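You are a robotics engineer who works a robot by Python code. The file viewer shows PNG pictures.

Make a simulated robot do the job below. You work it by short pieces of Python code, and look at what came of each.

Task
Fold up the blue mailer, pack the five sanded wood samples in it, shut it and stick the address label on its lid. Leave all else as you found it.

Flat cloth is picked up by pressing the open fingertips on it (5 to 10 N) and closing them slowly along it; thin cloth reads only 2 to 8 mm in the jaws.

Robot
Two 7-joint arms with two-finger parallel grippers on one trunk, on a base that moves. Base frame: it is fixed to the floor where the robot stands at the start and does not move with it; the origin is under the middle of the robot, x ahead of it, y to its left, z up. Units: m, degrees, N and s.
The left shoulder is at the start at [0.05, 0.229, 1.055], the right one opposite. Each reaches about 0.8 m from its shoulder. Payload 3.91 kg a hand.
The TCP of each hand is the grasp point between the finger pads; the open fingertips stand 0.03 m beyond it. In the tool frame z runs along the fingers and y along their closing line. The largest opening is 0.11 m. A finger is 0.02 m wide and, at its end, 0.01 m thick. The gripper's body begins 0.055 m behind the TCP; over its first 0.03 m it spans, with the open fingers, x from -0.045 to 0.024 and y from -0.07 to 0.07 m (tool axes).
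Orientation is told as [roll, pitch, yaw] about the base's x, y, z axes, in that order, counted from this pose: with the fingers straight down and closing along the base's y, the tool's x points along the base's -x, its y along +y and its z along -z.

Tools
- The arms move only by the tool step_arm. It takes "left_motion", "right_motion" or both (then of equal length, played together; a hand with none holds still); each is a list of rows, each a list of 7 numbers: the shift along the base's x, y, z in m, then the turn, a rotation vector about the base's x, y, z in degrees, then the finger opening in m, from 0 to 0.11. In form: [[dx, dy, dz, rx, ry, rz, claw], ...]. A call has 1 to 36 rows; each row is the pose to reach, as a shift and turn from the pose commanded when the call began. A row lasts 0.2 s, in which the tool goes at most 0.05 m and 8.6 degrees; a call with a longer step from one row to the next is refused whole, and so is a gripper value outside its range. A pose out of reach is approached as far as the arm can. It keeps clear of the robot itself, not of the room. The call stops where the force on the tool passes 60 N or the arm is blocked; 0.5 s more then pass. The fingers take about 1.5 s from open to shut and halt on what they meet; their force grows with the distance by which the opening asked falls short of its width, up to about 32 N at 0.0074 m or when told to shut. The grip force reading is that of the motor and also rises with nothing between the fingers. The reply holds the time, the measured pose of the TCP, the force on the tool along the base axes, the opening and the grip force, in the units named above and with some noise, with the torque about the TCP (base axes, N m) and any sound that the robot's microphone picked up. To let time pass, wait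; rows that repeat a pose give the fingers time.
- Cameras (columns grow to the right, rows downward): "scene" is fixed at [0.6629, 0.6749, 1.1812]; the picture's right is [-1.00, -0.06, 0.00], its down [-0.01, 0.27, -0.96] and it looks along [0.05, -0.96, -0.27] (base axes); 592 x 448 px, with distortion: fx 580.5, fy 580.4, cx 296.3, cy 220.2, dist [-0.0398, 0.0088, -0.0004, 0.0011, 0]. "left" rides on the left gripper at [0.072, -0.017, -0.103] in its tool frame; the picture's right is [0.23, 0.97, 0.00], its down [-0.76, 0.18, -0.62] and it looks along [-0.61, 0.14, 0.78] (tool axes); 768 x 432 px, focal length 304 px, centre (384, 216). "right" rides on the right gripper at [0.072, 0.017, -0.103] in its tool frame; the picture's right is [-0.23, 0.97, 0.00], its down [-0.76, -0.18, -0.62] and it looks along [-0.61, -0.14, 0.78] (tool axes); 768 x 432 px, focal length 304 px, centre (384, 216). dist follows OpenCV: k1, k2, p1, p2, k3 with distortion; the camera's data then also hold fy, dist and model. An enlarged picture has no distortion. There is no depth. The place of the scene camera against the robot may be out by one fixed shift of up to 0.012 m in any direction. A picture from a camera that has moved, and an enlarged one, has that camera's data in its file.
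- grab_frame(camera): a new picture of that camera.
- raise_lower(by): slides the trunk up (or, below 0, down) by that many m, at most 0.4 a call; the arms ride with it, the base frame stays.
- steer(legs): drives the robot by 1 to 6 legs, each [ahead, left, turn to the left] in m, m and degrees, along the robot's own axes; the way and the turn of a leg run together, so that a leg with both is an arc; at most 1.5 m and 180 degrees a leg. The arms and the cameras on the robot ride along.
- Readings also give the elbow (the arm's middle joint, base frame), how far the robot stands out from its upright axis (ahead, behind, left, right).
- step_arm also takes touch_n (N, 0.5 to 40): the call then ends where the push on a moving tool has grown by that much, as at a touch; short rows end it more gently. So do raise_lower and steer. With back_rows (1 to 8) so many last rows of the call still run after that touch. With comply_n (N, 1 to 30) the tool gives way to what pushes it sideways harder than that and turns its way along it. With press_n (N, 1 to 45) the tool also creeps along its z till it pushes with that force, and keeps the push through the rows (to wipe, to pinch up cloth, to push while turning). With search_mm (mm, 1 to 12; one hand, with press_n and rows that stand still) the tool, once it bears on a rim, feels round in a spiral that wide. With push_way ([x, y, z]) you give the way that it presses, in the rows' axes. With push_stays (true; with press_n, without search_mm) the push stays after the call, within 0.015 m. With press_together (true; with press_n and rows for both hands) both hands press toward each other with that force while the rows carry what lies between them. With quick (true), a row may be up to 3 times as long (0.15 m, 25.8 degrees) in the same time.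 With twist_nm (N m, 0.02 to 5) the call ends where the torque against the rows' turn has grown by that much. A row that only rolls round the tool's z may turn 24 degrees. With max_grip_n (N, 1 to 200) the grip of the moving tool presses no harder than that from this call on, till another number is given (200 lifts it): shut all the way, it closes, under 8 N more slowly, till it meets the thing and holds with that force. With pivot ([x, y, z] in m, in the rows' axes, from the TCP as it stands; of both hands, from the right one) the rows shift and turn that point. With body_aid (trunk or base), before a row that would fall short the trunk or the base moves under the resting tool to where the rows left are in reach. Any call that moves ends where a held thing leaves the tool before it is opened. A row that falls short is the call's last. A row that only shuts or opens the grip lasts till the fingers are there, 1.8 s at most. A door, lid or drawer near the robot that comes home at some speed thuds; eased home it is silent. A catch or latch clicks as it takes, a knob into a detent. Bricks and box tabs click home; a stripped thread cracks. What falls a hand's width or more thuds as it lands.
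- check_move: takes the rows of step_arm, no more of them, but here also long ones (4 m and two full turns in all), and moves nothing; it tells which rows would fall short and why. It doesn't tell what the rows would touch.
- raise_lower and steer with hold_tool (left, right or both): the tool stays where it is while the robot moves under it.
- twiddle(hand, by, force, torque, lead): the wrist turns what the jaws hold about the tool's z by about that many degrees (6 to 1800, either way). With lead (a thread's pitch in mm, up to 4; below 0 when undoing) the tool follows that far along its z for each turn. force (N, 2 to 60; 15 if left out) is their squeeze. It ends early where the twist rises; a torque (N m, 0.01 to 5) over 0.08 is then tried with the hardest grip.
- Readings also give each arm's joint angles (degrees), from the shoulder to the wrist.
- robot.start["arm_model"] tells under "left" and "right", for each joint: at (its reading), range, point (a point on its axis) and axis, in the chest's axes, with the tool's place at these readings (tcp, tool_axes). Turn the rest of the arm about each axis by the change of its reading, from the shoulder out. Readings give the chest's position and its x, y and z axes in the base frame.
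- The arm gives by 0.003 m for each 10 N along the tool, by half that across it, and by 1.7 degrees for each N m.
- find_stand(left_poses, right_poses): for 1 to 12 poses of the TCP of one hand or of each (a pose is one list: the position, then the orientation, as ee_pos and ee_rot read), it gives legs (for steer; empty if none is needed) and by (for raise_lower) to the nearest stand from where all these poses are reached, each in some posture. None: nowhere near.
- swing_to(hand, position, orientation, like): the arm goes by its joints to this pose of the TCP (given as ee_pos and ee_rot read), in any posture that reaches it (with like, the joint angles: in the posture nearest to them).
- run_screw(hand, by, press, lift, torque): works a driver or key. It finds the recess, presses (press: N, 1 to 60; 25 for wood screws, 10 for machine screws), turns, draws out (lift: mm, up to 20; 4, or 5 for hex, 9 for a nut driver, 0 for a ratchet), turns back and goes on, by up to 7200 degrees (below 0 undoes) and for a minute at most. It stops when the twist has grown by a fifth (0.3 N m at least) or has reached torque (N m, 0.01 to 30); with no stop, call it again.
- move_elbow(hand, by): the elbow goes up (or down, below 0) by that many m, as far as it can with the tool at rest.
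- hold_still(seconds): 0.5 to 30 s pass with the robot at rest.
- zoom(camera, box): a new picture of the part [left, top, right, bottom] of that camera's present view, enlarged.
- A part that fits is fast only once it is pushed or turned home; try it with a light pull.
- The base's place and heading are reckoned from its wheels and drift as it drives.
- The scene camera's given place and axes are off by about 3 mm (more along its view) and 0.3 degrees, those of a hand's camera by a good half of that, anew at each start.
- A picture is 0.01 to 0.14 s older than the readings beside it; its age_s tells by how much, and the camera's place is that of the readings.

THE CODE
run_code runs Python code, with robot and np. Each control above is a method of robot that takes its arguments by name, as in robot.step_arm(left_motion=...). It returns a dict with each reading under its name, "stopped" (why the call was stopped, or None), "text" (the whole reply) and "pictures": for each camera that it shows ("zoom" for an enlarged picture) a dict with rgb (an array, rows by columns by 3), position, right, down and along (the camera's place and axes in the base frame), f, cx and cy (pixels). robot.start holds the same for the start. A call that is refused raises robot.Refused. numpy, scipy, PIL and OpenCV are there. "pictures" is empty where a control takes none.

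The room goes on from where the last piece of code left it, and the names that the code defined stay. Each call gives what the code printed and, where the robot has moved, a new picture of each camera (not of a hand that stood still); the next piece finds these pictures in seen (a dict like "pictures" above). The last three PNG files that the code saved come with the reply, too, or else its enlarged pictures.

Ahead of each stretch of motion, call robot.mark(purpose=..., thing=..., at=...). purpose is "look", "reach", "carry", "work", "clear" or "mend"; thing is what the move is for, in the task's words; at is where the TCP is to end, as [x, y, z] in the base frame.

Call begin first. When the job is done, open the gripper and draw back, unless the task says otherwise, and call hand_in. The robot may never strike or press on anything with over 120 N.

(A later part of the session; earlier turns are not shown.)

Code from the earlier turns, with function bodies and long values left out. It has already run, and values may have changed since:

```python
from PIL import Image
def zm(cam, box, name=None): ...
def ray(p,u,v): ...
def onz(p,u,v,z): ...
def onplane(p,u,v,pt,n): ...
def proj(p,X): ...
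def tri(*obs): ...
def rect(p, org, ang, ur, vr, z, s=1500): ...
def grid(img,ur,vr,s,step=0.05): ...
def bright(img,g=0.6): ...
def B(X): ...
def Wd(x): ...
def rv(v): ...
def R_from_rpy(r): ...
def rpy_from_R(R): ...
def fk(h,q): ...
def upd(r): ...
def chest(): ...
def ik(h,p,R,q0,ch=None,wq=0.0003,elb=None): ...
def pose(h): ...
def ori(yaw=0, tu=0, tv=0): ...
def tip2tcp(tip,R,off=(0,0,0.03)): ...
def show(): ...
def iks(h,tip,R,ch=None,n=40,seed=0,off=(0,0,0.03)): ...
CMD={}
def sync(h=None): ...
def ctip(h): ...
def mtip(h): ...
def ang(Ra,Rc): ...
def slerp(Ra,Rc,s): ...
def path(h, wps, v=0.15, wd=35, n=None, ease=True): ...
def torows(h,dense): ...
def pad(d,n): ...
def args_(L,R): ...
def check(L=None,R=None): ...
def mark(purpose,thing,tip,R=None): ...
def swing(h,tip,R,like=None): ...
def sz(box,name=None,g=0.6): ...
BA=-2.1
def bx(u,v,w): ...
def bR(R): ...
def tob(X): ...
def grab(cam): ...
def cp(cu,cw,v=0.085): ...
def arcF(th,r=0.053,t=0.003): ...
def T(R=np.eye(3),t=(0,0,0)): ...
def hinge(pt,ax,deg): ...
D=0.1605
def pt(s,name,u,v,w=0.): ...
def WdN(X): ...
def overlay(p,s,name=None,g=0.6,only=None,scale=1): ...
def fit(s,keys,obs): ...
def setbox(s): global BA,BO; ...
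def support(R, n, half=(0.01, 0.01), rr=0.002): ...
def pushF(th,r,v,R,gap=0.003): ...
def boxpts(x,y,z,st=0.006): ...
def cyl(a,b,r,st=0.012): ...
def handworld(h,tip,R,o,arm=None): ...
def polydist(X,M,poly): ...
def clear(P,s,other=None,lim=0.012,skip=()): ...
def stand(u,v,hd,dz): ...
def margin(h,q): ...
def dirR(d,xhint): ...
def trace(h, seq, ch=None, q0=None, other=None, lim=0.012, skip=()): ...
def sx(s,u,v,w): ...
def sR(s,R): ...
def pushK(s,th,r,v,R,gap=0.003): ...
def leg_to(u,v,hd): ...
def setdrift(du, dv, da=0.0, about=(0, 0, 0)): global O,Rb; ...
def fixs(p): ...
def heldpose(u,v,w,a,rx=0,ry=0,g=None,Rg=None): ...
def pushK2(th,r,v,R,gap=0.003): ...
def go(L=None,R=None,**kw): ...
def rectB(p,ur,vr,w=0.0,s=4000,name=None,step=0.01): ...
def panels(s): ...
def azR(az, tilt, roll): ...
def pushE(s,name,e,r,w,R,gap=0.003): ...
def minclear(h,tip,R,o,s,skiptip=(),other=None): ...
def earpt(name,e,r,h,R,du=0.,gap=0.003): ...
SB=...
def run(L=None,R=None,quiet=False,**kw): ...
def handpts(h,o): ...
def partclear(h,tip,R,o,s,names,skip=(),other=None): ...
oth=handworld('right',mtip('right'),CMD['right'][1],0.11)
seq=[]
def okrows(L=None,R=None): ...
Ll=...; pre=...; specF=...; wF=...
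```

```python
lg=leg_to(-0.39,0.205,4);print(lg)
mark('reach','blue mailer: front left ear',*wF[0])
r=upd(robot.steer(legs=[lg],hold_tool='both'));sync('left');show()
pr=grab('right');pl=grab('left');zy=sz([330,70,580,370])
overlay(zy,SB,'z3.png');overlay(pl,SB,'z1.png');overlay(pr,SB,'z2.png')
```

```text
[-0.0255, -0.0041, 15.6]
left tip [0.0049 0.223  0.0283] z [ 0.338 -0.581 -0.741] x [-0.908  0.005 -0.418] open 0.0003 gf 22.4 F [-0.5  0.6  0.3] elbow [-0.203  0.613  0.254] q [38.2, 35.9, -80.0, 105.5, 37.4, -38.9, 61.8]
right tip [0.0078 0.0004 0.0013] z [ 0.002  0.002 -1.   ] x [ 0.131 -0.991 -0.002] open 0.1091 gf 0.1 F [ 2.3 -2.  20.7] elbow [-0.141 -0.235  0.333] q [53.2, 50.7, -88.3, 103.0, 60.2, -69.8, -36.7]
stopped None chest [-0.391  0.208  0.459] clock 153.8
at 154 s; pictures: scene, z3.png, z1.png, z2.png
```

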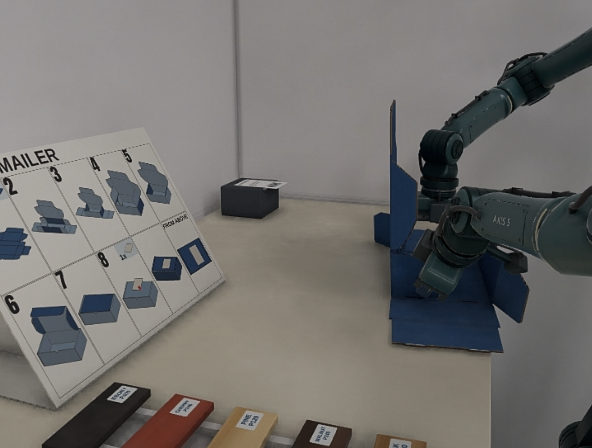

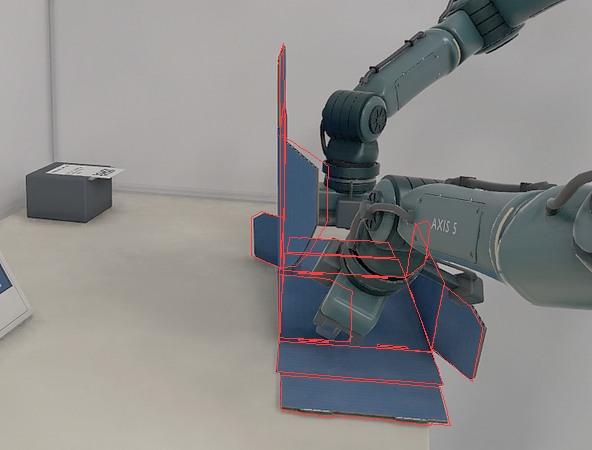

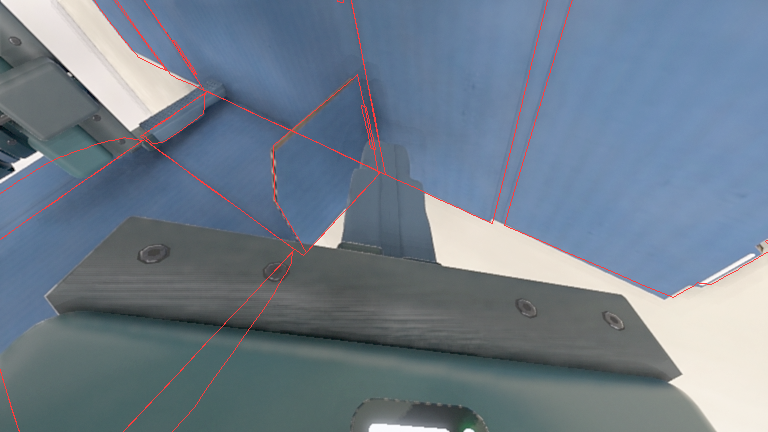

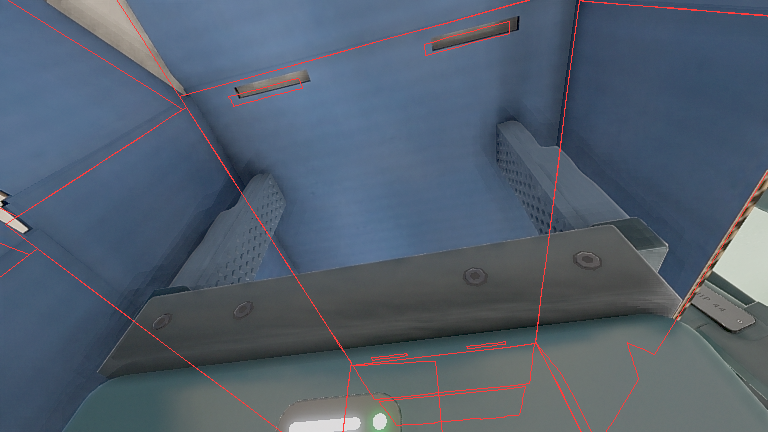

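```python
specF=[(-34,.063,.017,106,38,60),(-5,.063,.016,112,38,65),(22,.063,.017,110,36,70),(52,.062,.025,102,32,78),(90,.06,.026,97,27,82),(122,.06,.026,95,22,85),(157,.06,.026,80,20,90)]
wF=[(earpt('eFl',e_,r,h,azR(az,tl,r_),-0.002),azR(az,tl,r_)) for e_,r,h,az,tl,r_ in specF]
pre=[(bx(0.05,0.215,0.03),slerp(CMD['left'][1],wF[0][1],0.6)),(bx(-0.03,0.225,0.022),wF[0][1]),(bx(-0.058,0.2,0.018),)]
print(okrows(path('left',pre+wF,v=0.12,wd=38)))
trace('left',[(sp[0],t,R,0,dict(SB,eFl=sp[0])) for sp,(t,R) in zip(specF,wF)],lim=0.01,other=oth)
go(path('left',pre+wF[:1],v=0.1))
mark('work','blue mailer: front left ear',*wF[-1])
r=go(path('left',wF[1:4],v=0.05,wd=30),touch_n=5);show()
pl=grab('left');overlay(pl,dict(SB,eFl=52,F=90),'z1.png')
```

```text
left hand would fall short: row 10 (row 10: the arm would meet the robot's body; short by 0.014 m and 0.0 degrees; another posture of the arm reaches 
-34 q [ 27  41 -91 125  12 -49  55] m19  elb [-0.25  0.63  0.24] tip-eFl:0 fing-eFl:0
-5 q [ 28  42 -90 124  11 -48  55] m20  elb [-0.25  0.64  0.25] tip-eFl:0 fing-eFl:2
22 q [ 36  41 -92 121  20 -47  47] m23  elb [-0.22  0.64  0.26] tip-eFl:0 tip-Sl:9 fing-eFl:6
52 q [ 49  37 -97 115  37 -47  28] m28  elb [-0.17  0.62  0.29] tip-eFl:0 fing-eFl:8
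90 q [ 56  27 -98 106  50 -51  16] m38  elb [-0.13  0.58  0.3 ] tip-eFl:0 tip-eKl:10 fing-eFl:9
122 q [ 59  18 -99 101  53 -57  14] m41  elb [-0.1   0.53  0.3 ] tip-eFl:0 fing-eFl:4
157 q [  61   11 -102   96   62  -57   -5] m34  elb [-0.09  0.5   0.31] tip-eFl:0 fing-eFl:1
NOT RUN: left hand would fall short: row 12 (row 12: the arm would meet the robot's body; short by 0.008 m and 0.0 degrees; another posture of the arm reaches the last pose; with body_aid the robot looks for a place from which the rows are in reach)
Traceback (most recent call last):
  File "code84", line 7, in <module>
    go(path('left',pre+wF[:1],v=0.1))
    ~~^^^^^^^^^^^^^^^^^^^^^^^^^^^^^^^
  File "code47", line 6, in go
    print('NOT RUN:',c['text'][:900]);raise RuntimeError('reach')
                                      ^^^^^^^^^^^^^^^^^^^^^^^^^^^
RuntimeError: reach
at 154 s; pictures: scene
```

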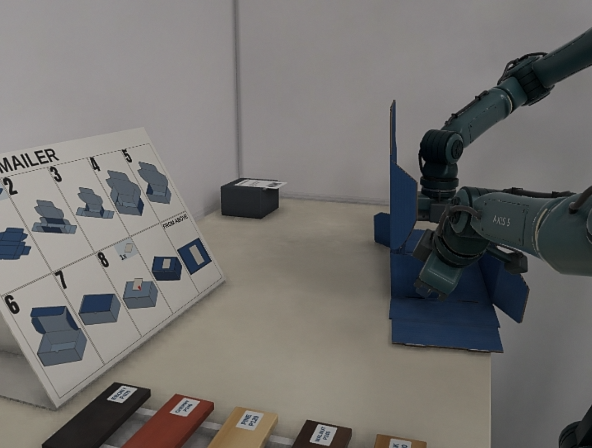

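```python
for ro,az0 in [(85,104),(85,98),(95,98),(75,95)]:
    specF=[(-34,.063,.017,az0,38,ro),(-5,.063,.016,az0+8,38,ro),(22,.063,.017,110,36,ro),(52,.062,.025,102,32,88),(90,.06,.026,97,27,88),(122,.06,.026,95,22,88),(157,.06,.026,80,20,90)]
    wF=[(earpt('eFl',e_,r,h,azR(az,tl,r_),-0.002),azR(az,tl,r_)) for e_,r,h,az,tl,r_ in specF]
    pre=[(bx(0.05,0.215,0.03),slerp(CMD['left'][1],wF[0][1],0.6)),(bx(-0.03,0.225,0.022),wF[0][1]),(bx(-0.056,0.2,0.018),)]
    res=okrows(path('left',pre+wF,v=0.08,wd=38));print(ro,az0,res)
    if res=='OK': break
if res=='OK':
    go(path('left',pre+wF[:1],v=0.1))
    mark('work','blue mailer: front left ear',*wF[-1])
    r=go(path('left',wF[1:4],v=0.05,wd=30),touch_n=5);show()
    pl=grab('left');overlay(pl,dict(SB,eFl=52,F=90),'z1.png')
```

```text
85 104 OK
left tip [-0.075   0.2267  0.0259] z [ 0.183 -0.493 -0.851] x [-0.327  0.785 -0.525] open 0.0003 gf 22.3 F [-0.5  0.3 -0.9] elbow [-0.167  0.62   0.289] q [50.3, 36.9, -98.0, 115.6, 37.3, -46.7, 19.3]
right tip [ 0.0081 -0.      0.0015] z [-0.     0.002 -1.   ] x [ 0.127 -0.992 -0.002] open 0.1099 gf 0.1 F [ 0.2 -0.8  2.4] elbow [-0.143 -0.237  0.333] q [53.2, 50.8, -88.2, 103.1, 60.2, -69.9, -36.6]
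stopped None chest [-0.391  0.207  0.459] clock 161.3
at 161 s; pictures: scene, left, z1.png
```

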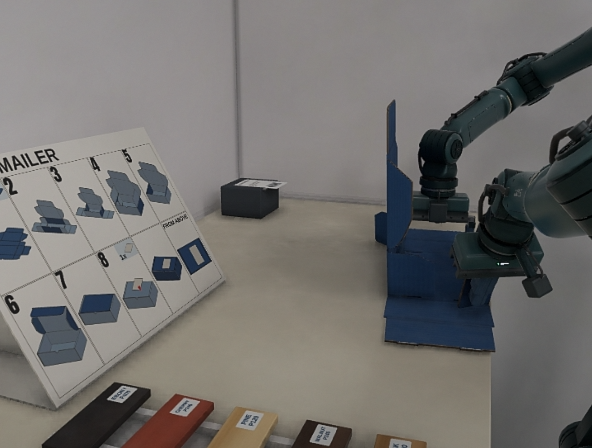

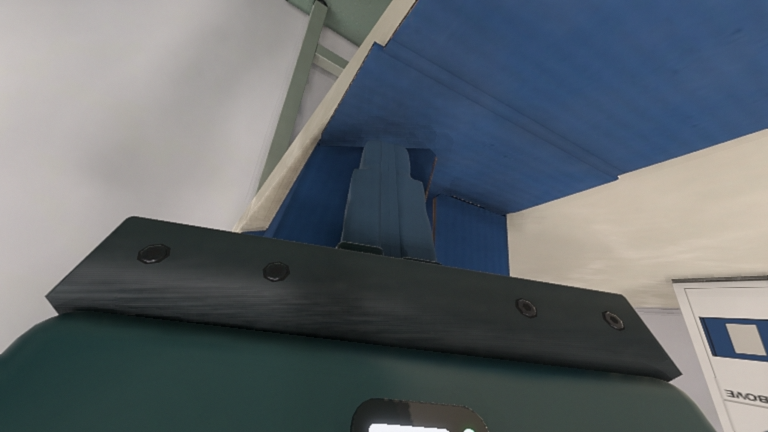

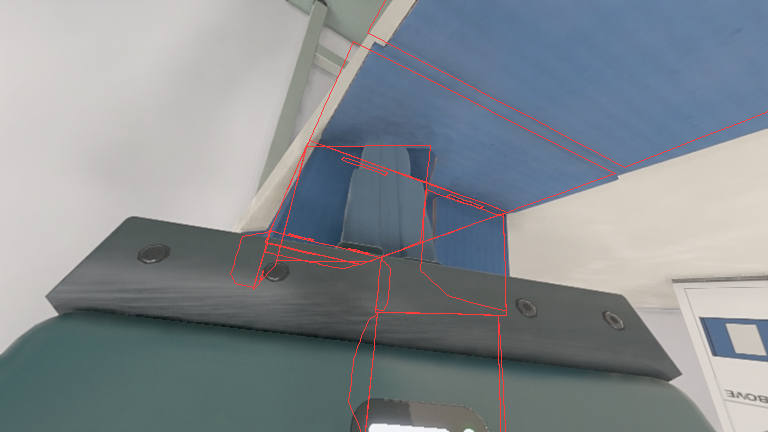

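```python
sync('right');CMD['right'][2]=0.11
go(R=path('right',[(ctip('right')+[0,0,-0.0075],)],v=0.02));show()
pr=grab('right');pl=grab('left');zy=sz([330,70,580,370],'z3.png');Image.fromarray(bright(pr['rgb'])).save('z2.png')
```

```text
left tip [-0.0755  0.2268  0.0264] z [ 0.186 -0.493 -0.85 ] x [-0.325  0.785 -0.527] open 0.0003 gf 22.5 F [-0.3  1.1  0. ] elbow [-0.166  0.622  0.29 ] q [50.2, 37.0, -98.0, 115.6, 37.1, -46.6, 19.4]
right tip [ 0.0081 -0.0001  0.0014] z [ 0.    -0.003 -1.   ] x [ 0.127 -0.992  0.003] open 0.1099 gf 0.0 F [-2.4 -4.1 21.7] elbow [-0.143 -0.234  0.331] q [53.2, 50.6, -88.2, 102.7, 60.2, -70.0, -36.8]
stopped None chest [-0.393  0.208  0.46 ] clock 162.0
at 162 s; pictures: scene, z3.png, z2.png
```

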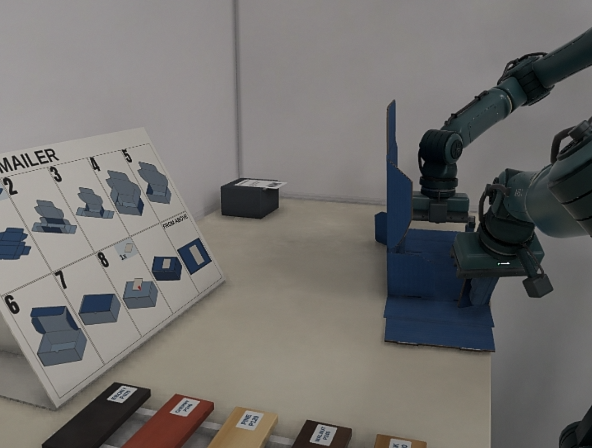

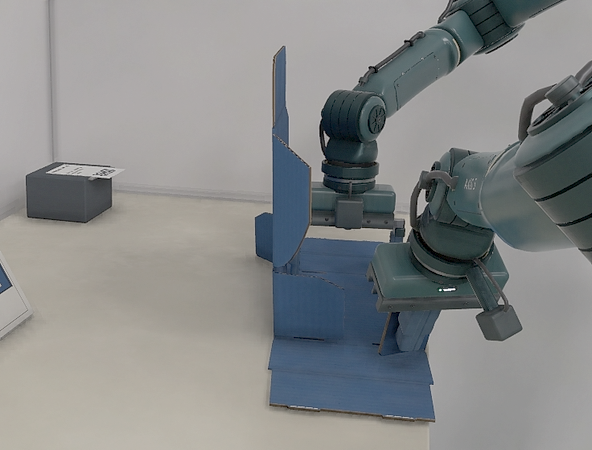

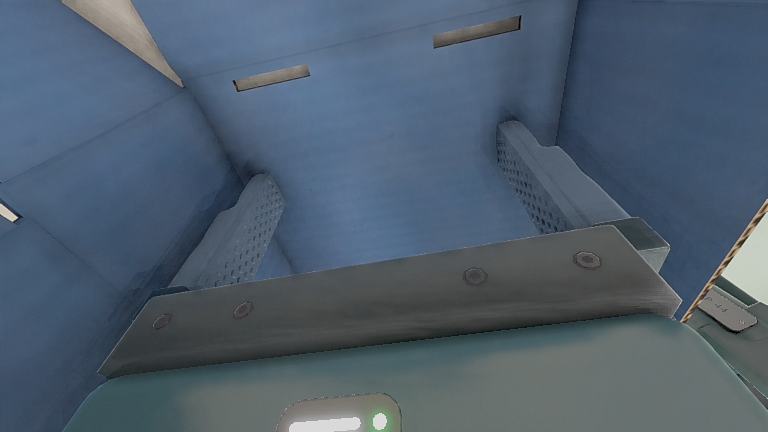

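```python
SB=fit(dict(SB,eFl=52,F=88),['u','v','a'],[(zy,('Il',0.007,0.286),(435,419)),(zy,('Il',0.154,0.286),(270,403)),(pl,('Sl',D,0.2045),(618,179)),(pl,('Sl',0.0005,0.2045),(374,41)),(pr,('base',0.024,-0.1165),(521,22)),(pr,('base',0.056,-0.1165),(434,41)),(pr,('base',0.108,-0.1165),(309,70)),(pr,('base',0.140,-0.1165),(236,86))])
setbox(SB)
specF=[(70,.061,.026,100,30,88),(90,.06,.026,97,27,88),(112,.06,.024,96,24,88),(135,.06,.022,90,21,88),(157,.06,.022,80,20,90)]
wF=[(earpt('eFl',e_,r,h,azR(az,tl,r_),-0.001),azR(az,tl,r_)) for e_,r,h,az,tl,r_ in specF]
trace('left',[(sp[0],t,R,0,dict(SB,eFl=sp[0])) for sp,(t,R) in zip(specF,wF)],lim=0.01,other=oth)
mark('work','blue mailer: front left ear',*wF[-1])
go(path('left',wF,v=0.07,wd=30));show()
upd(robot.hold_still(seconds=3))
pl=grab('left');overlay(pl,dict(SB,eFl=155,F=85),'z1.png')
Rn=azR(100,32,88);wb=wF[-2:0:-1]+[(earpt('eFl',64,.061,.028,Rn,-0.001),Rn)]
mark('clear','blue mailer: front left ear',*wb[-1])
go(path('left',wb,v=0.08,wd=30));show()
pl=grab('left');overlay(pl,dict(SB,eFl=85,F=86),'z2.png');zy=sz([330,170,530,370]);overlay(zy,dict(SB,eFl=85,F=86),'z3.png')
```

```text
{'u': -0.0859, 'v': 0.058, 'a': 5.8205} res mm [ 2.1  5.   0.1  4.1 -0.4  2.3  1.6  4.5  0.3 -0.3  0.9 -0.  -0.3  0.
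  0.1  0.3]
70 q [ 55  32 -99 110  47 -47  12] m34  elb [-0.14  0.6   0.3 ] tip-eFl:0
90 q [ 58  26 -99 103  54 -49   6] m40  elb [-0.12  0.57  0.31] tip-eFl:0 tip-eKl:9 fing-eFl:9
112 q [ 59  20 -99 100  55 -53   7] m43  elb [-0.11  0.54  0.3 ] tip-eFl:0 fing-eFl:5 fing-eKl:9 body-wl:7
135 q [  60   15 -100   96   59  -56    2] m37  elb [-0.1   0.51  0.31] tip-eFl:0 fing-eFl:2
157 q [  62   11 -102   93   64  -56  -10] m33  elb [-0.09  0.49  0.31] tip-eFl:0 fing-eFl:0
left tip [-0.058   0.1342  0.0223] z [-0.021 -0.336 -0.941] x [ 0.069  0.939 -0.337] open 0.0003 gf 22.5 F [0.3 0.4 0.1] elbow [-0.087  0.492  0.309] q [62.7, 10.8, -103.3, 94.0, 63.9, -55.6, -8.7]
right tip [0.008  0.     0.0014] z [ 0.    -0.003 -1.   ] x [ 0.127 -0.992  0.003] open 0.1099 gf 0.0 F [-2.7 -3.6 19.2] elbow [-0.142 -0.234  0.333] q [53.1, 50.5, -88.2, 102.7, 60.1, -70.0, -36.7]
stopped None chest [-0.393  0.208  0.46 ] clock 164.6
left tip [-0.0599  0.2178  0.0296] z [ 0.147 -0.509 -0.848] x [-0.262  0.807 -0.53 ] open 0.0003 gf 21.7 F [ 0.3 -0.3  0.5] elbow [-0.147  0.611  0.306] q [54.8, 34.5, -99.8, 111.8, 45.1, -43.9, 12.3]
right tip [0.0081 0.     0.0014] z [ 0.    -0.003 -1.   ] x [ 0.127 -0.992  0.003] open 0.1099 gf 0.1 F [-3.1 -3.3 19. ] elbow [-0.146 -0.235  0.333] q [53.1, 50.5, -88.2, 102.7, 60.1, -70.0, -36.7]
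stopped None chest [-0.393  0.208  0.46 ] clock 169.9
at 170 s; pictures: scene, left, z1.png, z2.png, z3.png
```

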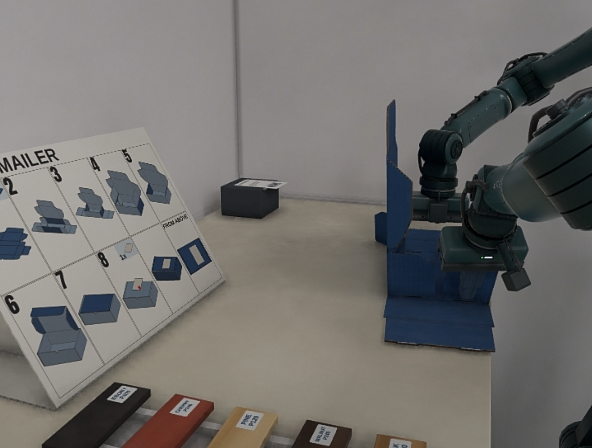

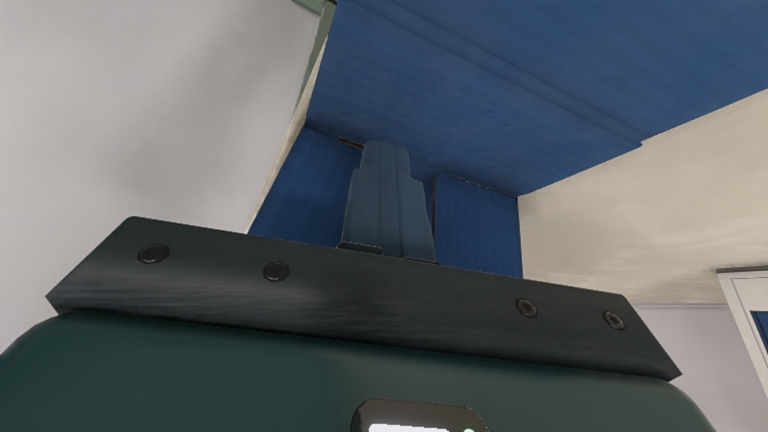

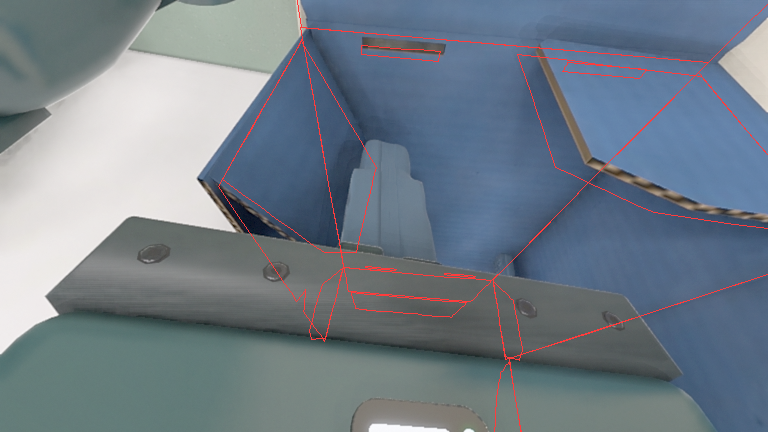

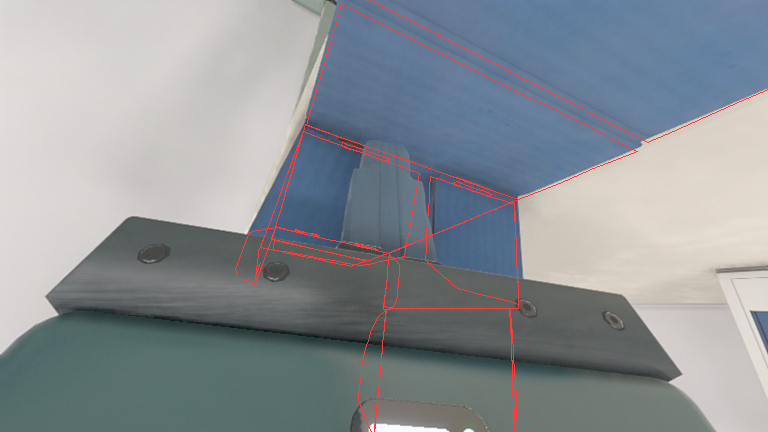

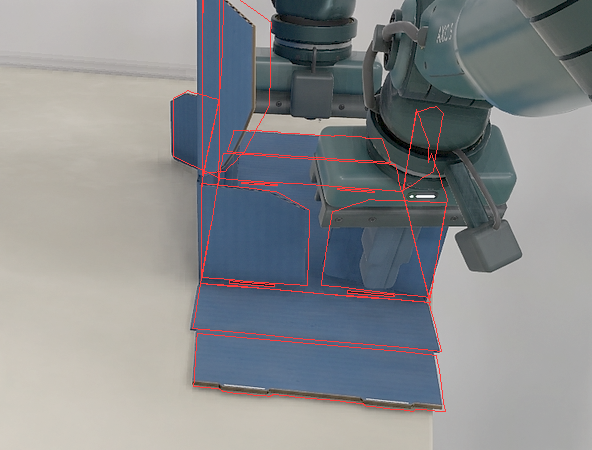

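```python
SB.update(eFl=95,F=84)
zy=sz([360,80,480,270],'z3.png');overlay(zy,SB,'z2.png')
def forkW(s,name,e,rho,sl,tilt,roll):
    sg=1 if name[-1]=='l' else -1;t=dict(s);t[name]=e;M=panels(t)[name][0]
    X=(M@np.array([0.239+sl,sg*(0.111+rho),-0.0015,1]))[:3]
    out=M[:3,1]*sg;up=M[:3,0];a=np.radians(tilt)
    back=out*np.sin(a)+up*np.cos(a);low=out*np.cos(a)-up*np.sin(a)
    return X,dirR(-back,low*roll)
seq=[]
for e_,rho,o in[(43,0.09,0.04),(43,0.033,0.03),(10,0.033,0.008),(-28,0.033,0.008)]:
    t,R=forkW(SB,'wl',e_,rho,0.08,60,1);seq.append((e_,t,R,o,dict(SB,wl=e_)))
trace('left',seq,lim=0.012,other=oth)
print(tob(mtip('left')),[tob(x[1]) for x in seq])
```

```text
43 q [ 33  45 -72 130   8 -46  46] m13  elb [-0.24  0.65  0.27] 
43 q [ 38  36 -72 120  12 -47  44] m23  elb [-0.2   0.61  0.26] 
10 q [ 34  33 -52 101  82 -47 -39] m42  elb [-0.21  0.61  0.25] tip-wl:2 fing-wl:2
-28 q [ 50  13 -48  58 103 -88 -86] m26  elb [-0.12  0.51  0.28] tip-wl:2 fing-wl:2
[0.0421 0.1564 0.0296] [array([0.1063, 0.1778, 0.1614]), array([0.1451, 0.1362, 0.1598]), array([0.1623, 0.1438, 0.1591]), array([0.1833, 0.1394, 0.1582])]
at 170 s; pictures: z3.png, z2.png
```

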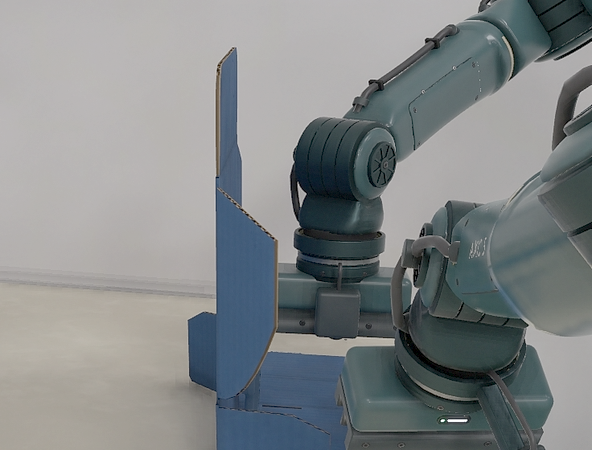

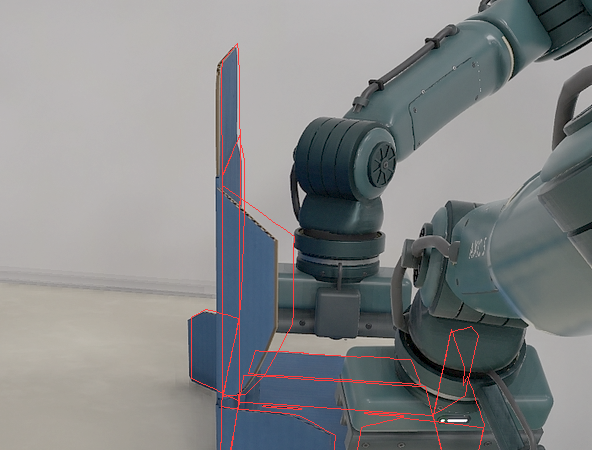

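```python
SB=fit(SB,['K','wl'],[(zy,('wl',0.363,0.181),(277,239)),(zy,('wl',0.307,0.181),(276,330)),(zy,('Ld',0.393,0.111),(219,177))])
t0,R0_=forkW(SB,'wl',SB['wl'],0.09,0.08,60,1)
Ll=path('left',[(bx(0.06,0.185,0.07),slerp(CMD['left'][1],R0_,0.4),0.015),(t0,R0_,0.04)],v=0.12)
trace('left',[(i,t,R,o,SB) for i,(t,R,o) in enumerate(Ll)][::2],lim=0.012)
mark('mend','blue mailer: left lid wing',t0,R0_)
go(Ll);show()
pl=grab('left');overlay(pl,SB,'z2.png');zy=sz([360,190,530,360]);overlay(zy,SB,'z3.png')
```

```text
{'K': 87.6465, 'wl': 32.9735} res mm [-0.4 -0.3 -0.  -2.5  0.8 -0.5]
0 q [ 54  37 -99 113  43 -42  14] m30  elb [-0.16  0.62  0.3 ] 
2 q [ 49  46 -93 120  36 -36  20] m24  elb [-0.2   0.66  0.31] 
4 q [ 47  49 -86 123  32 -33  26] m21  elb [-0.21  0.67  0.31] 
6 q [ 44  51 -79 125  27 -31  32] m19  elb [-0.22  0.68  0.31] 
left tip [0.0143 0.2559 0.1591] z [ 0.521 -0.675 -0.523] x [-0.355  0.386 -0.852] open 0.0407 gf 0.0 F [ 0.  -0.1 -0.5] elbow [-0.227  0.675  0.306] q [42.4, 51.2, -77.1, 125.2, 25.0, -31.5, 34.7]
right tip [0.0081 0.     0.0014] z [ 0.    -0.003 -1.   ] x [ 0.127 -0.992  0.003] open 0.1099 gf 0.0 F [-2.4 -4.  19.3] elbow [-0.145 -0.234  0.333] q [53.1, 50.5, -88.2, 102.7, 60.1, -70.0, -36.7]
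stopped None chest [-0.393  0.208  0.46 ] clock 172.3
at 172 s; pictures: scene, left, z2.png, z3.png
```

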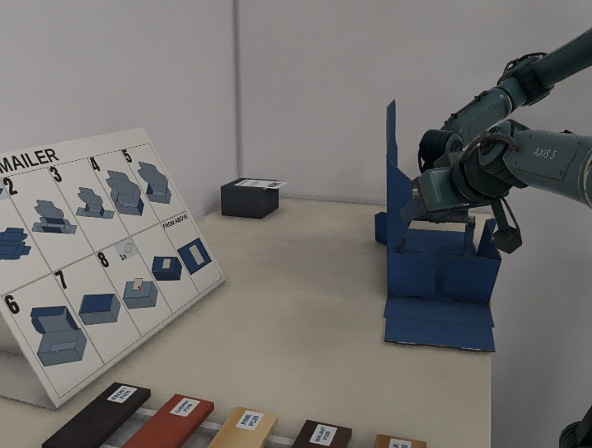

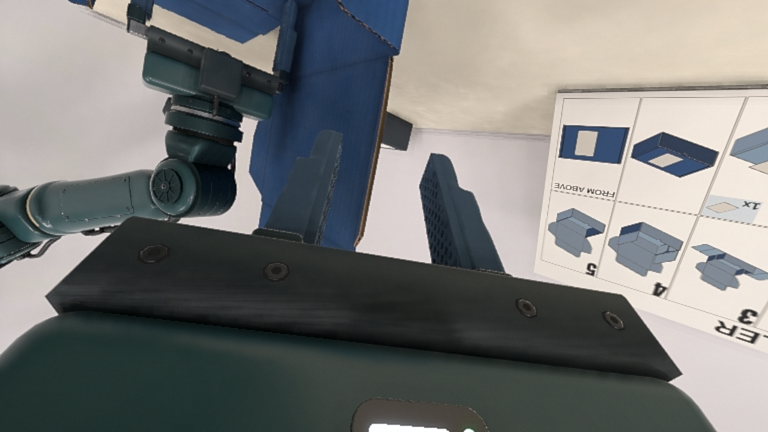

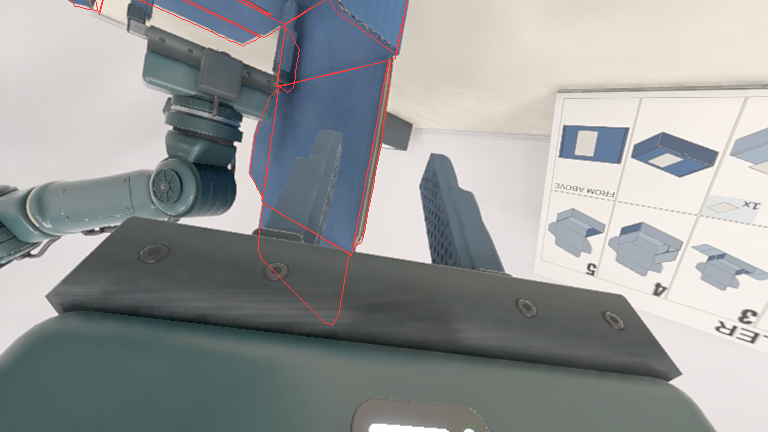

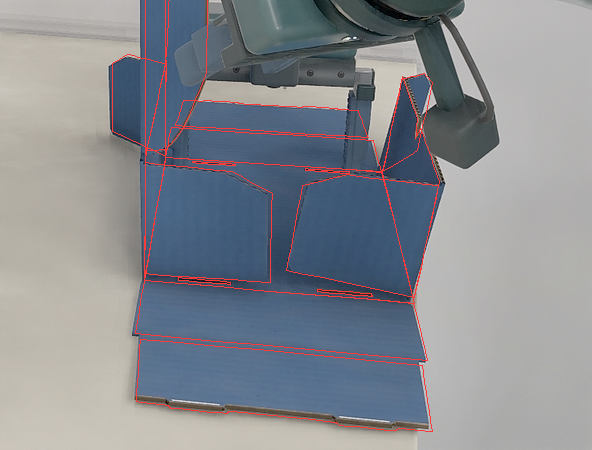

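```python
fw=lambda e_,rho=0.033: forkW(SB,'wl',e_,rho,0.08,60,1)
w=[(*fw(33),0.022),(*fw(33),0.008)]+[(*fw(e_),0.008) for e_ in(18,3,-12,-27)]
go(path('left',w,v=0.08,wd=30));show()
upd(robot.hold_still(seconds=1.0))
zy=sz([340,80,500,280]);overlay(zy,dict(SB,wl=-20),'z2.png')
w=[(*fw(-14),0.012),(*fw(-4),0.03),(*fw(-4,0.095),0.04)]
mark('clear','blue mailer: left lid wing',*fw(-4,0.095))
go(path('left',w,v=0.1,wd=30));show()
pl=grab('left');overlay(pl,dict(SB,wl=-5),'z1.png');zy=sz([340,80,500,280]);overlay(zy,dict(SB,wl=-5),'z3.png')
```

```text
[sync left, off by [-0.0372  0.0035  0.0037]]
stopped in row 11 (left hand): the held thing left the tool; the commanded pose is now the measured one
left tip [0.0631 0.2187 0.161 ] z [ 0.247 -0.826 -0.507] x [-0.191  0.472 -0.861] open 0.0076 gf 0.5 F [ 0.5  0.9 -0.1] elbow [-0.087  0.595  0.482] q [97.9, 29.2, -137.0, 103.2, 69.6, 13.5, 17.3]
right tip [0.0085 0.0019 0.0017] z [ 0.001 -0.007 -1.   ] x [ 0.125 -0.992  0.007] open 0.1099 gf 0.0 F [-0.1 -0.4  0.2] elbow [-0.139 -0.235  0.331] q [53.7, 50.7, -88.3, 103.3, 60.3, -70.5, -36.2]
stopped stopped in row 11 (left hand): the held thing left the tool; the commanded pose is now the measured one chest [-0.391  0.209  0.457] clock 174.9
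left tip [0.0667 0.2778 0.1586] z [-0.003 -0.87  -0.493] x [-0.053  0.493 -0.869] open 0.0396 gf 0.0 F [-0.1 -0.1 -0.7] elbow [-0.102  0.617  0.466] q [94.5, 34.3, -135.3, 88.3, 12.5, 37.2, 60.6]
right tip [0.0098 0.0003 0.0016] z [-0.002 -0.002 -1.   ] x [ 0.127 -0.992  0.002] open 0.1099 gf 0.1 F [-0.2 -0.1  2.3] elbow [-0.141 -0.237  0.331] q [53.2, 50.4, -88.5, 102.4, 60.0, -69.8, -36.5]
stopped None chest [-0.391  0.207  0.462] clock 179.1
at 179 s; pictures: scene, left, z2.png, z1.png, z3.png
```

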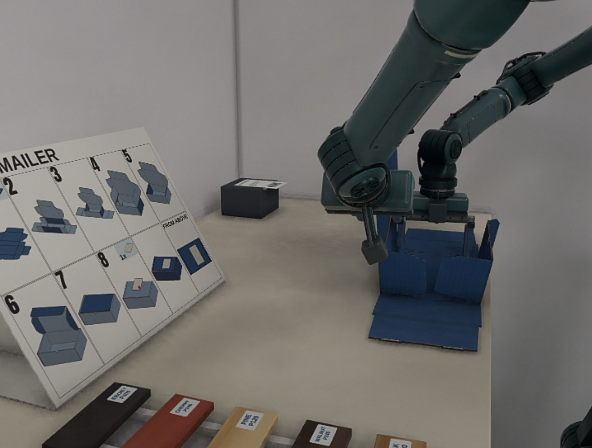

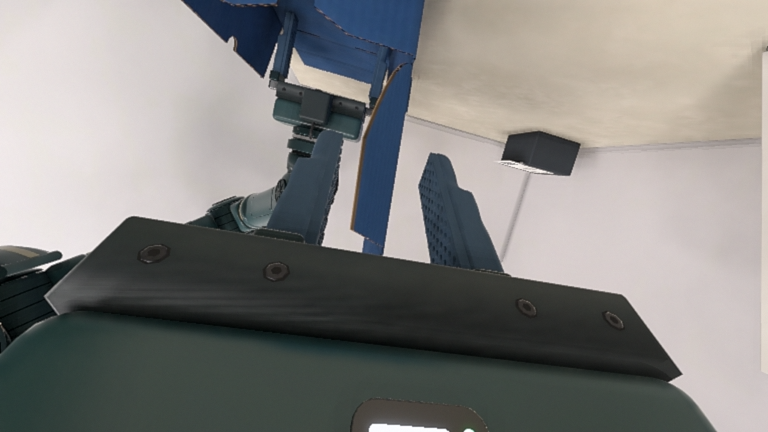

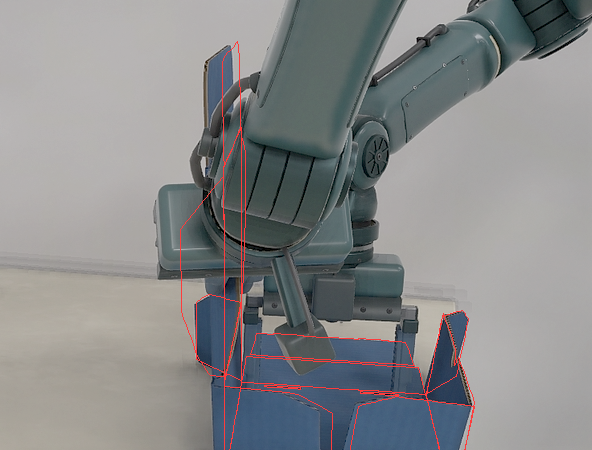

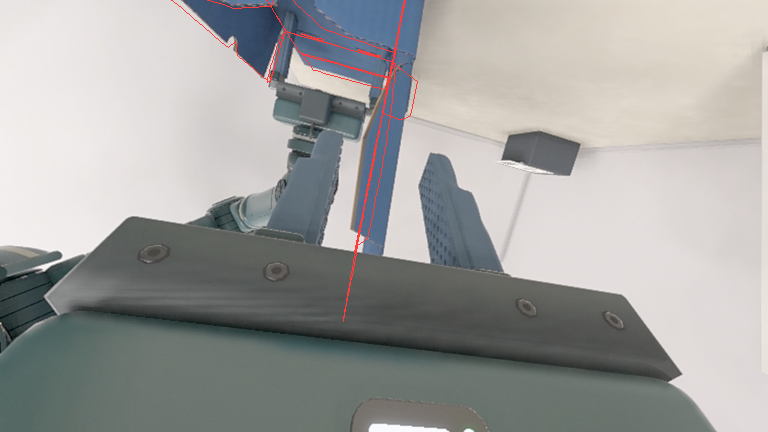

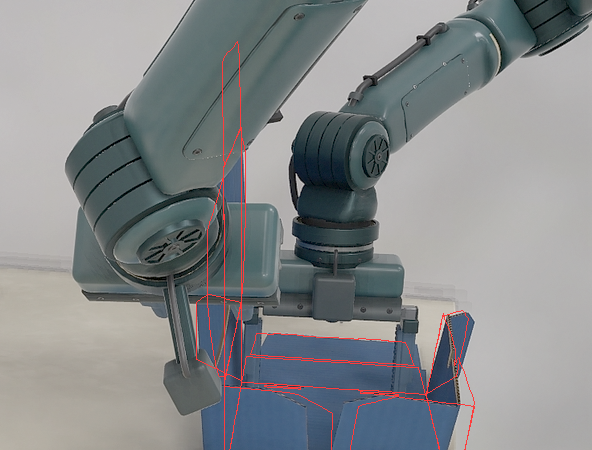

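```python
_run=run
def run(L=None,R=None,quiet=False,**kw):
    r=_run(L,R,quiet,**kw)
    if r['stopped']: sync()
    return r
sync();CMD['right'][2]=0.11;CMD['left'][2]=0.04
pr=grab('right');pl=grab('left');zy=sz([350,190,520,360],'z3.png');Image.fromarray(bright(pr['rgb'])).save('z2.png')
zl=zm('left',[270,0,500,260]);Image.fromarray(bright(zl['rgb'])).save('z1.png')
```

```text
at 179 s; pictures: z3.png, z2.png, z1.png
```

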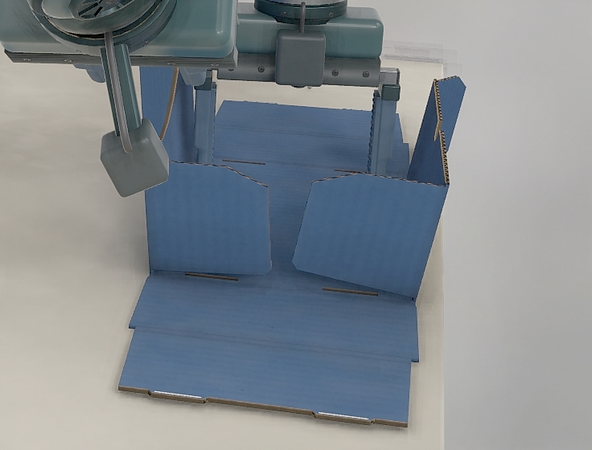

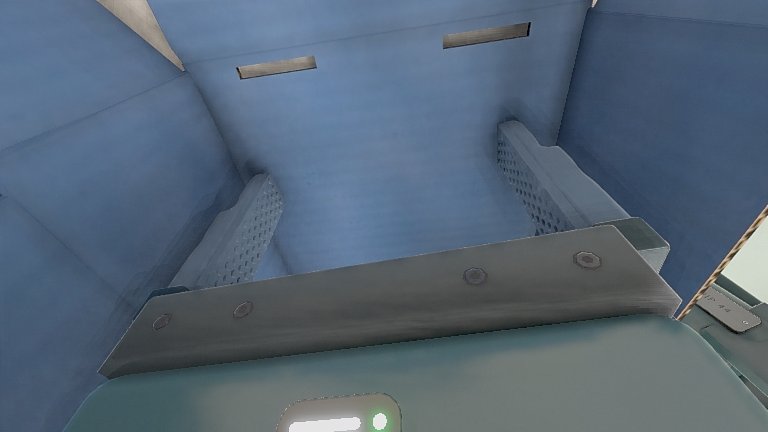

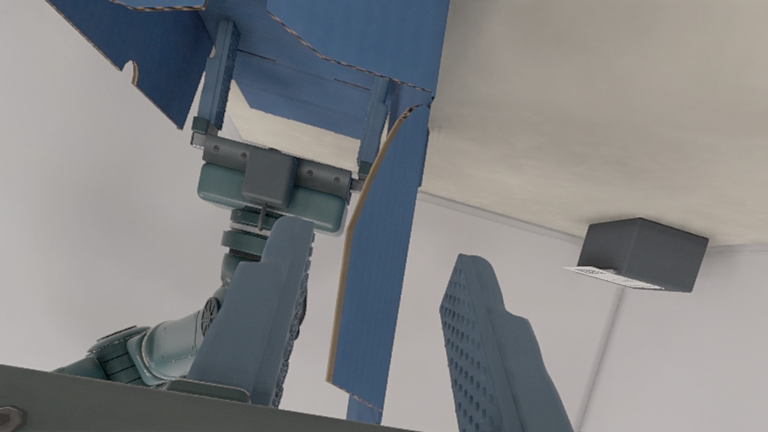

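```python
SB=fit(dict(SB,wl=10,a=2),['u','v','a','K','F','wl','Ld','eFl','eKl'],[(zy,('Il',0.007,0.286),(408,424)),(zy,('Il',0.154,0.286),(118,386)),(zy,('base',0.024,0.1165),(378,294)),(zy,('base',0.140,0.1165),(185,273)),(pr,('base',0.024,-0.1165),(529,29)),(pr,('base',0.056,-0.1165),(443,42)),(pr,('base',0.108,-0.1165),(315,62)),(pr,('base',0.140,-0.1165),(239,73)),
 (zy,('F',-0.0765,0.119),(446,185)),(zy,('F',-0.0765,-0.119),(436,80)),(zy,('eFl',-0.058,0.195),(313,182)),(zy,('eKl',0.220,0.195),(269,187)),(zl,('K',0.239,0.119),(431,92)),(zl,('wl',0.363,0.181),(327,380)),(zl,('wl',0.307,0.181),(346,233)),(zl,('wl',0.387,0.111),(380,411))])
setbox(SB);overlay(zy,SB,'z3.png');overlay(zl,SB,'z1.png');print(tob(mtip('left')),tob(mtip('right')))
```

```text
{'u': -0.0806, 'v': 0.0626, 'a': 2.1664, 'K': 85.1252, 'F': 82.0991, 'wl': 26.028, 'Ld': -0.0719, 'eFl': 93.827, 'eKl': 84.3077} res mm [ 0.7  3.1  0.2  3.2 -1.   0.5 -0.2  0.7  1.1 -0.5  1.  -0.2 -0.6  0.3
 -0.8  0.8  1.1 -0.9 -0.1 -0.6 -1.1 -0.4  1.   0.6  0.2  8.8 -1.1  2.8
  0.1  2.1 -0.9  1.5]
[0.1553 0.2095 0.1586] [ 0.0879 -0.0656  0.0016]
at 179 s; pictures: z3.png, z1.png
```

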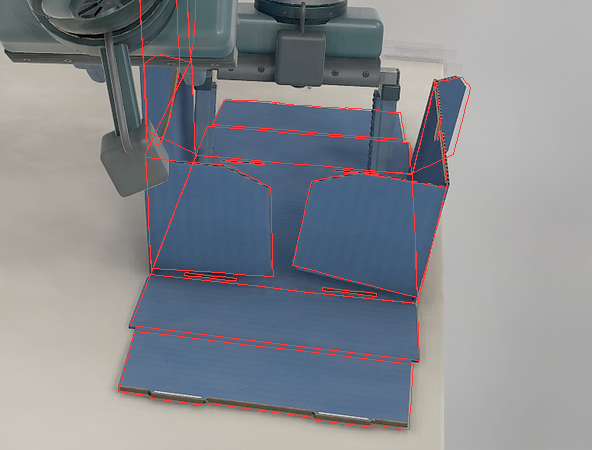

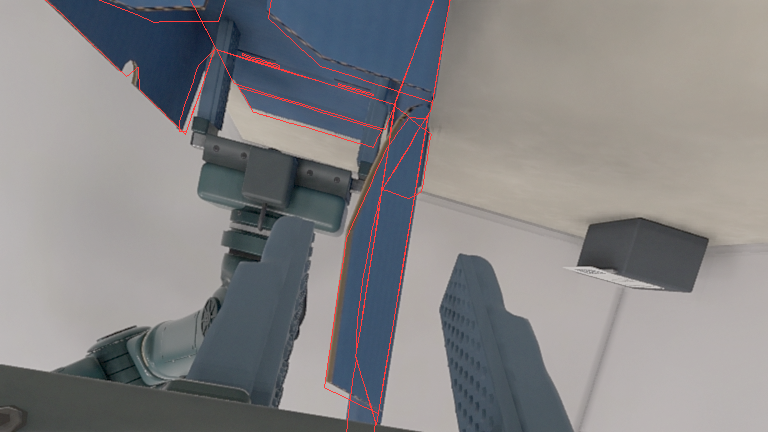

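```python
fw=lambda e_,rho=0.035: forkW(SB,'wl',e_,rho,0.08,62,1)
w1=[(*fw(18,0.08),0.04),(*fw(22),0.03)]
w2=[(*fw(e_),0.0) for e_ in(10,-3,-16,-27)]
trace('left',[(i,t,R,o,dict(SB,wl=e_)) for i,((t,R,o),e_) in enumerate(zip(w1+w2,(26,26,10,-3,-16,-27)))],lim=0.004)
Ll=path('left',w1,v=0.08,wd=30);Ll+=[(Ll[-1][0],Ll[-1][1],o) for o in(0.018,0.006,0,0,0)]
print(okrows(Ll+[(t,R,o) for t,R,o in w2]))
```

```text
0 q [  88   42 -125  104   18   10   61] m21  elb [-0.12  0.65  0.44] 
1 q [  83   36 -118  103   19    0   62] m28  elb [-0.11  0.62  0.42] 
2 q [  89   31 -126   92   15   20   66] m20  elb [-0.09  0.6   0.45] tip-wl:0 fing-wl:0
3 q [  89   24 -129   77   11   40   67] m17  elb [-0.07  0.57  0.45] tip-wl:0 fing-wl:0
4 q [  86   16 -130   59    8   61   66] m17  elb [-0.06  0.53  0.43] tip-wl:0 fing-wl:0
5 q [  81    6 -130   37    5   80   65] m16  elb [-0.05  0.47  0.4 ] tip-wl:0 fing-wl:0
OK
at 179 s; pictures: scene
```

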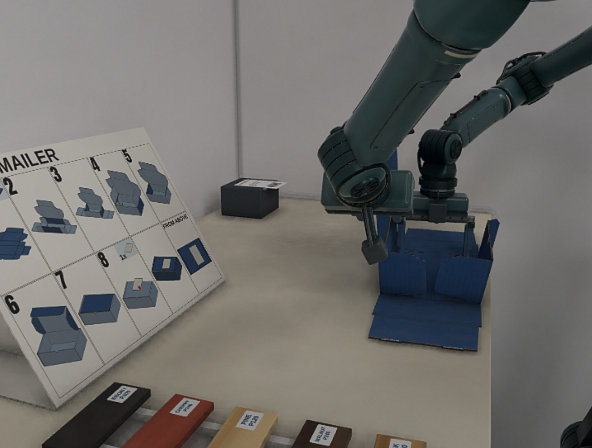

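```python
fwd=rv([0,0,BA])@np.array([-1.,0,0])
t,R=fw(6,0.08);ta,Ra=fw(6,0.033)
Ll=path('left',[(t+0.017*fwd,R,0.05),(ta+0.016*fwd,Ra,0.045)],v=0.08,wd=30)
Ll+=[(ta+k*fwd,Ra,o) for k,o in((0.016,0.03),(0.015,0.016),(0.010,0.008),(0.005,0.002),(0.001,0),(0,0),(0,0))]
Rr=path('right',[(ctip('right')+[0,0,-0.0075],)],v=0.02)
mark('mend','blue mailer: left lid wing',ta,Ra)
go(Ll,Rr);show()
go(path('left',[(*fw(e_,0.033),0.0) for e_ in(-5,-16,-27)],v=0.06,wd=25));show()
upd(robot.hold_still(seconds=1.0))
w=[(*fw(-16,0.033),0.004),(*fw(-8,0.033),0.022),(*fw(-6,0.10),0.04)]
mark('clear','blue mailer: left lid wing',*fw(-6,0.10))
go(path('left',w,v=0.1,wd=30));show()
pl=grab('left');overlay(pl,dict(SB,wl=-8),'z1.png');zy=sz([340,80,520,360]);overlay(zy,dict(SB,wl=-8),'z3.png')
```

```text
left tip [0.0865 0.2169 0.157 ] z [ 0.089 -0.874 -0.478] x [-0.149  0.463 -0.874] open 0.0024 gf 17.5 F [ 0.4  2.6 -0.5] elbow [-0.076  0.588  0.454] q [90.7, 28.0, -129.8, 87.7, 17.9, 26.3, 64.0]
right tip [0.0104 0.0002 0.0015] z [ 0.    -0.003 -1.   ] x [ 0.122 -0.993  0.003] open 0.1099 gf 0.1 F [-1.2 -3.3 18.5] elbow [-0.143 -0.235  0.334] q [53.1, 50.2, -88.3, 102.1, 60.1, -69.9, -36.5]
stopped None chest [-0.393  0.207  0.461] clock 182.4
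left tip [0.1049 0.2134 0.1571] z [-0.409 -0.802 -0.435] x [ 0.123  0.424 -0.897] open 0.0024 gf 17.5 F [0.9 3.7 0.4] elbow [-0.053  0.479  0.394] q [80.3, 6.8, -126.8, 37.6, 1.7, 80.1, 66.0]
right tip [0.0107 0.0002 0.0013] z [ 0.    -0.002 -1.   ] x [ 0.118 -0.993  0.002] open 0.1099 gf 0.1 F [-2.1 -3.  17.7] elbow [-0.142 -0.237  0.331] q [53.3, 50.3, -88.2, 102.4, 60.2, -70.2, -36.3]
stopped None chest [-0.392  0.208  0.459] clock 184.3
left tip [0.0984 0.2798 0.1562] z [-0.1   -0.882 -0.461] x [-0.045  0.467 -0.883] open 0.0398 gf 0.1 F [-0.3 -0.2  1.1] elbow [-0.092  0.598  0.432] q [85.9, 31.0, -124.4, 71.8, -0.1, 51.7, 70.4]
right tip [0.0108 0.0002 0.0013] z [ 0.    -0.002 -1.   ] x [ 0.118 -0.993  0.002] open 0.1099 gf 0.1 F [-1.5 -2.8 17.7] elbow [-0.14  -0.234  0.334] q [53.2, 50.2, -88.2, 102.1, 60.2, -70.0, -36.3]
stopped None chest [-0.391  0.208  0.46 ] clock 188.0
at 188 s; pictures: scene, left, z1.png, z3.png
```

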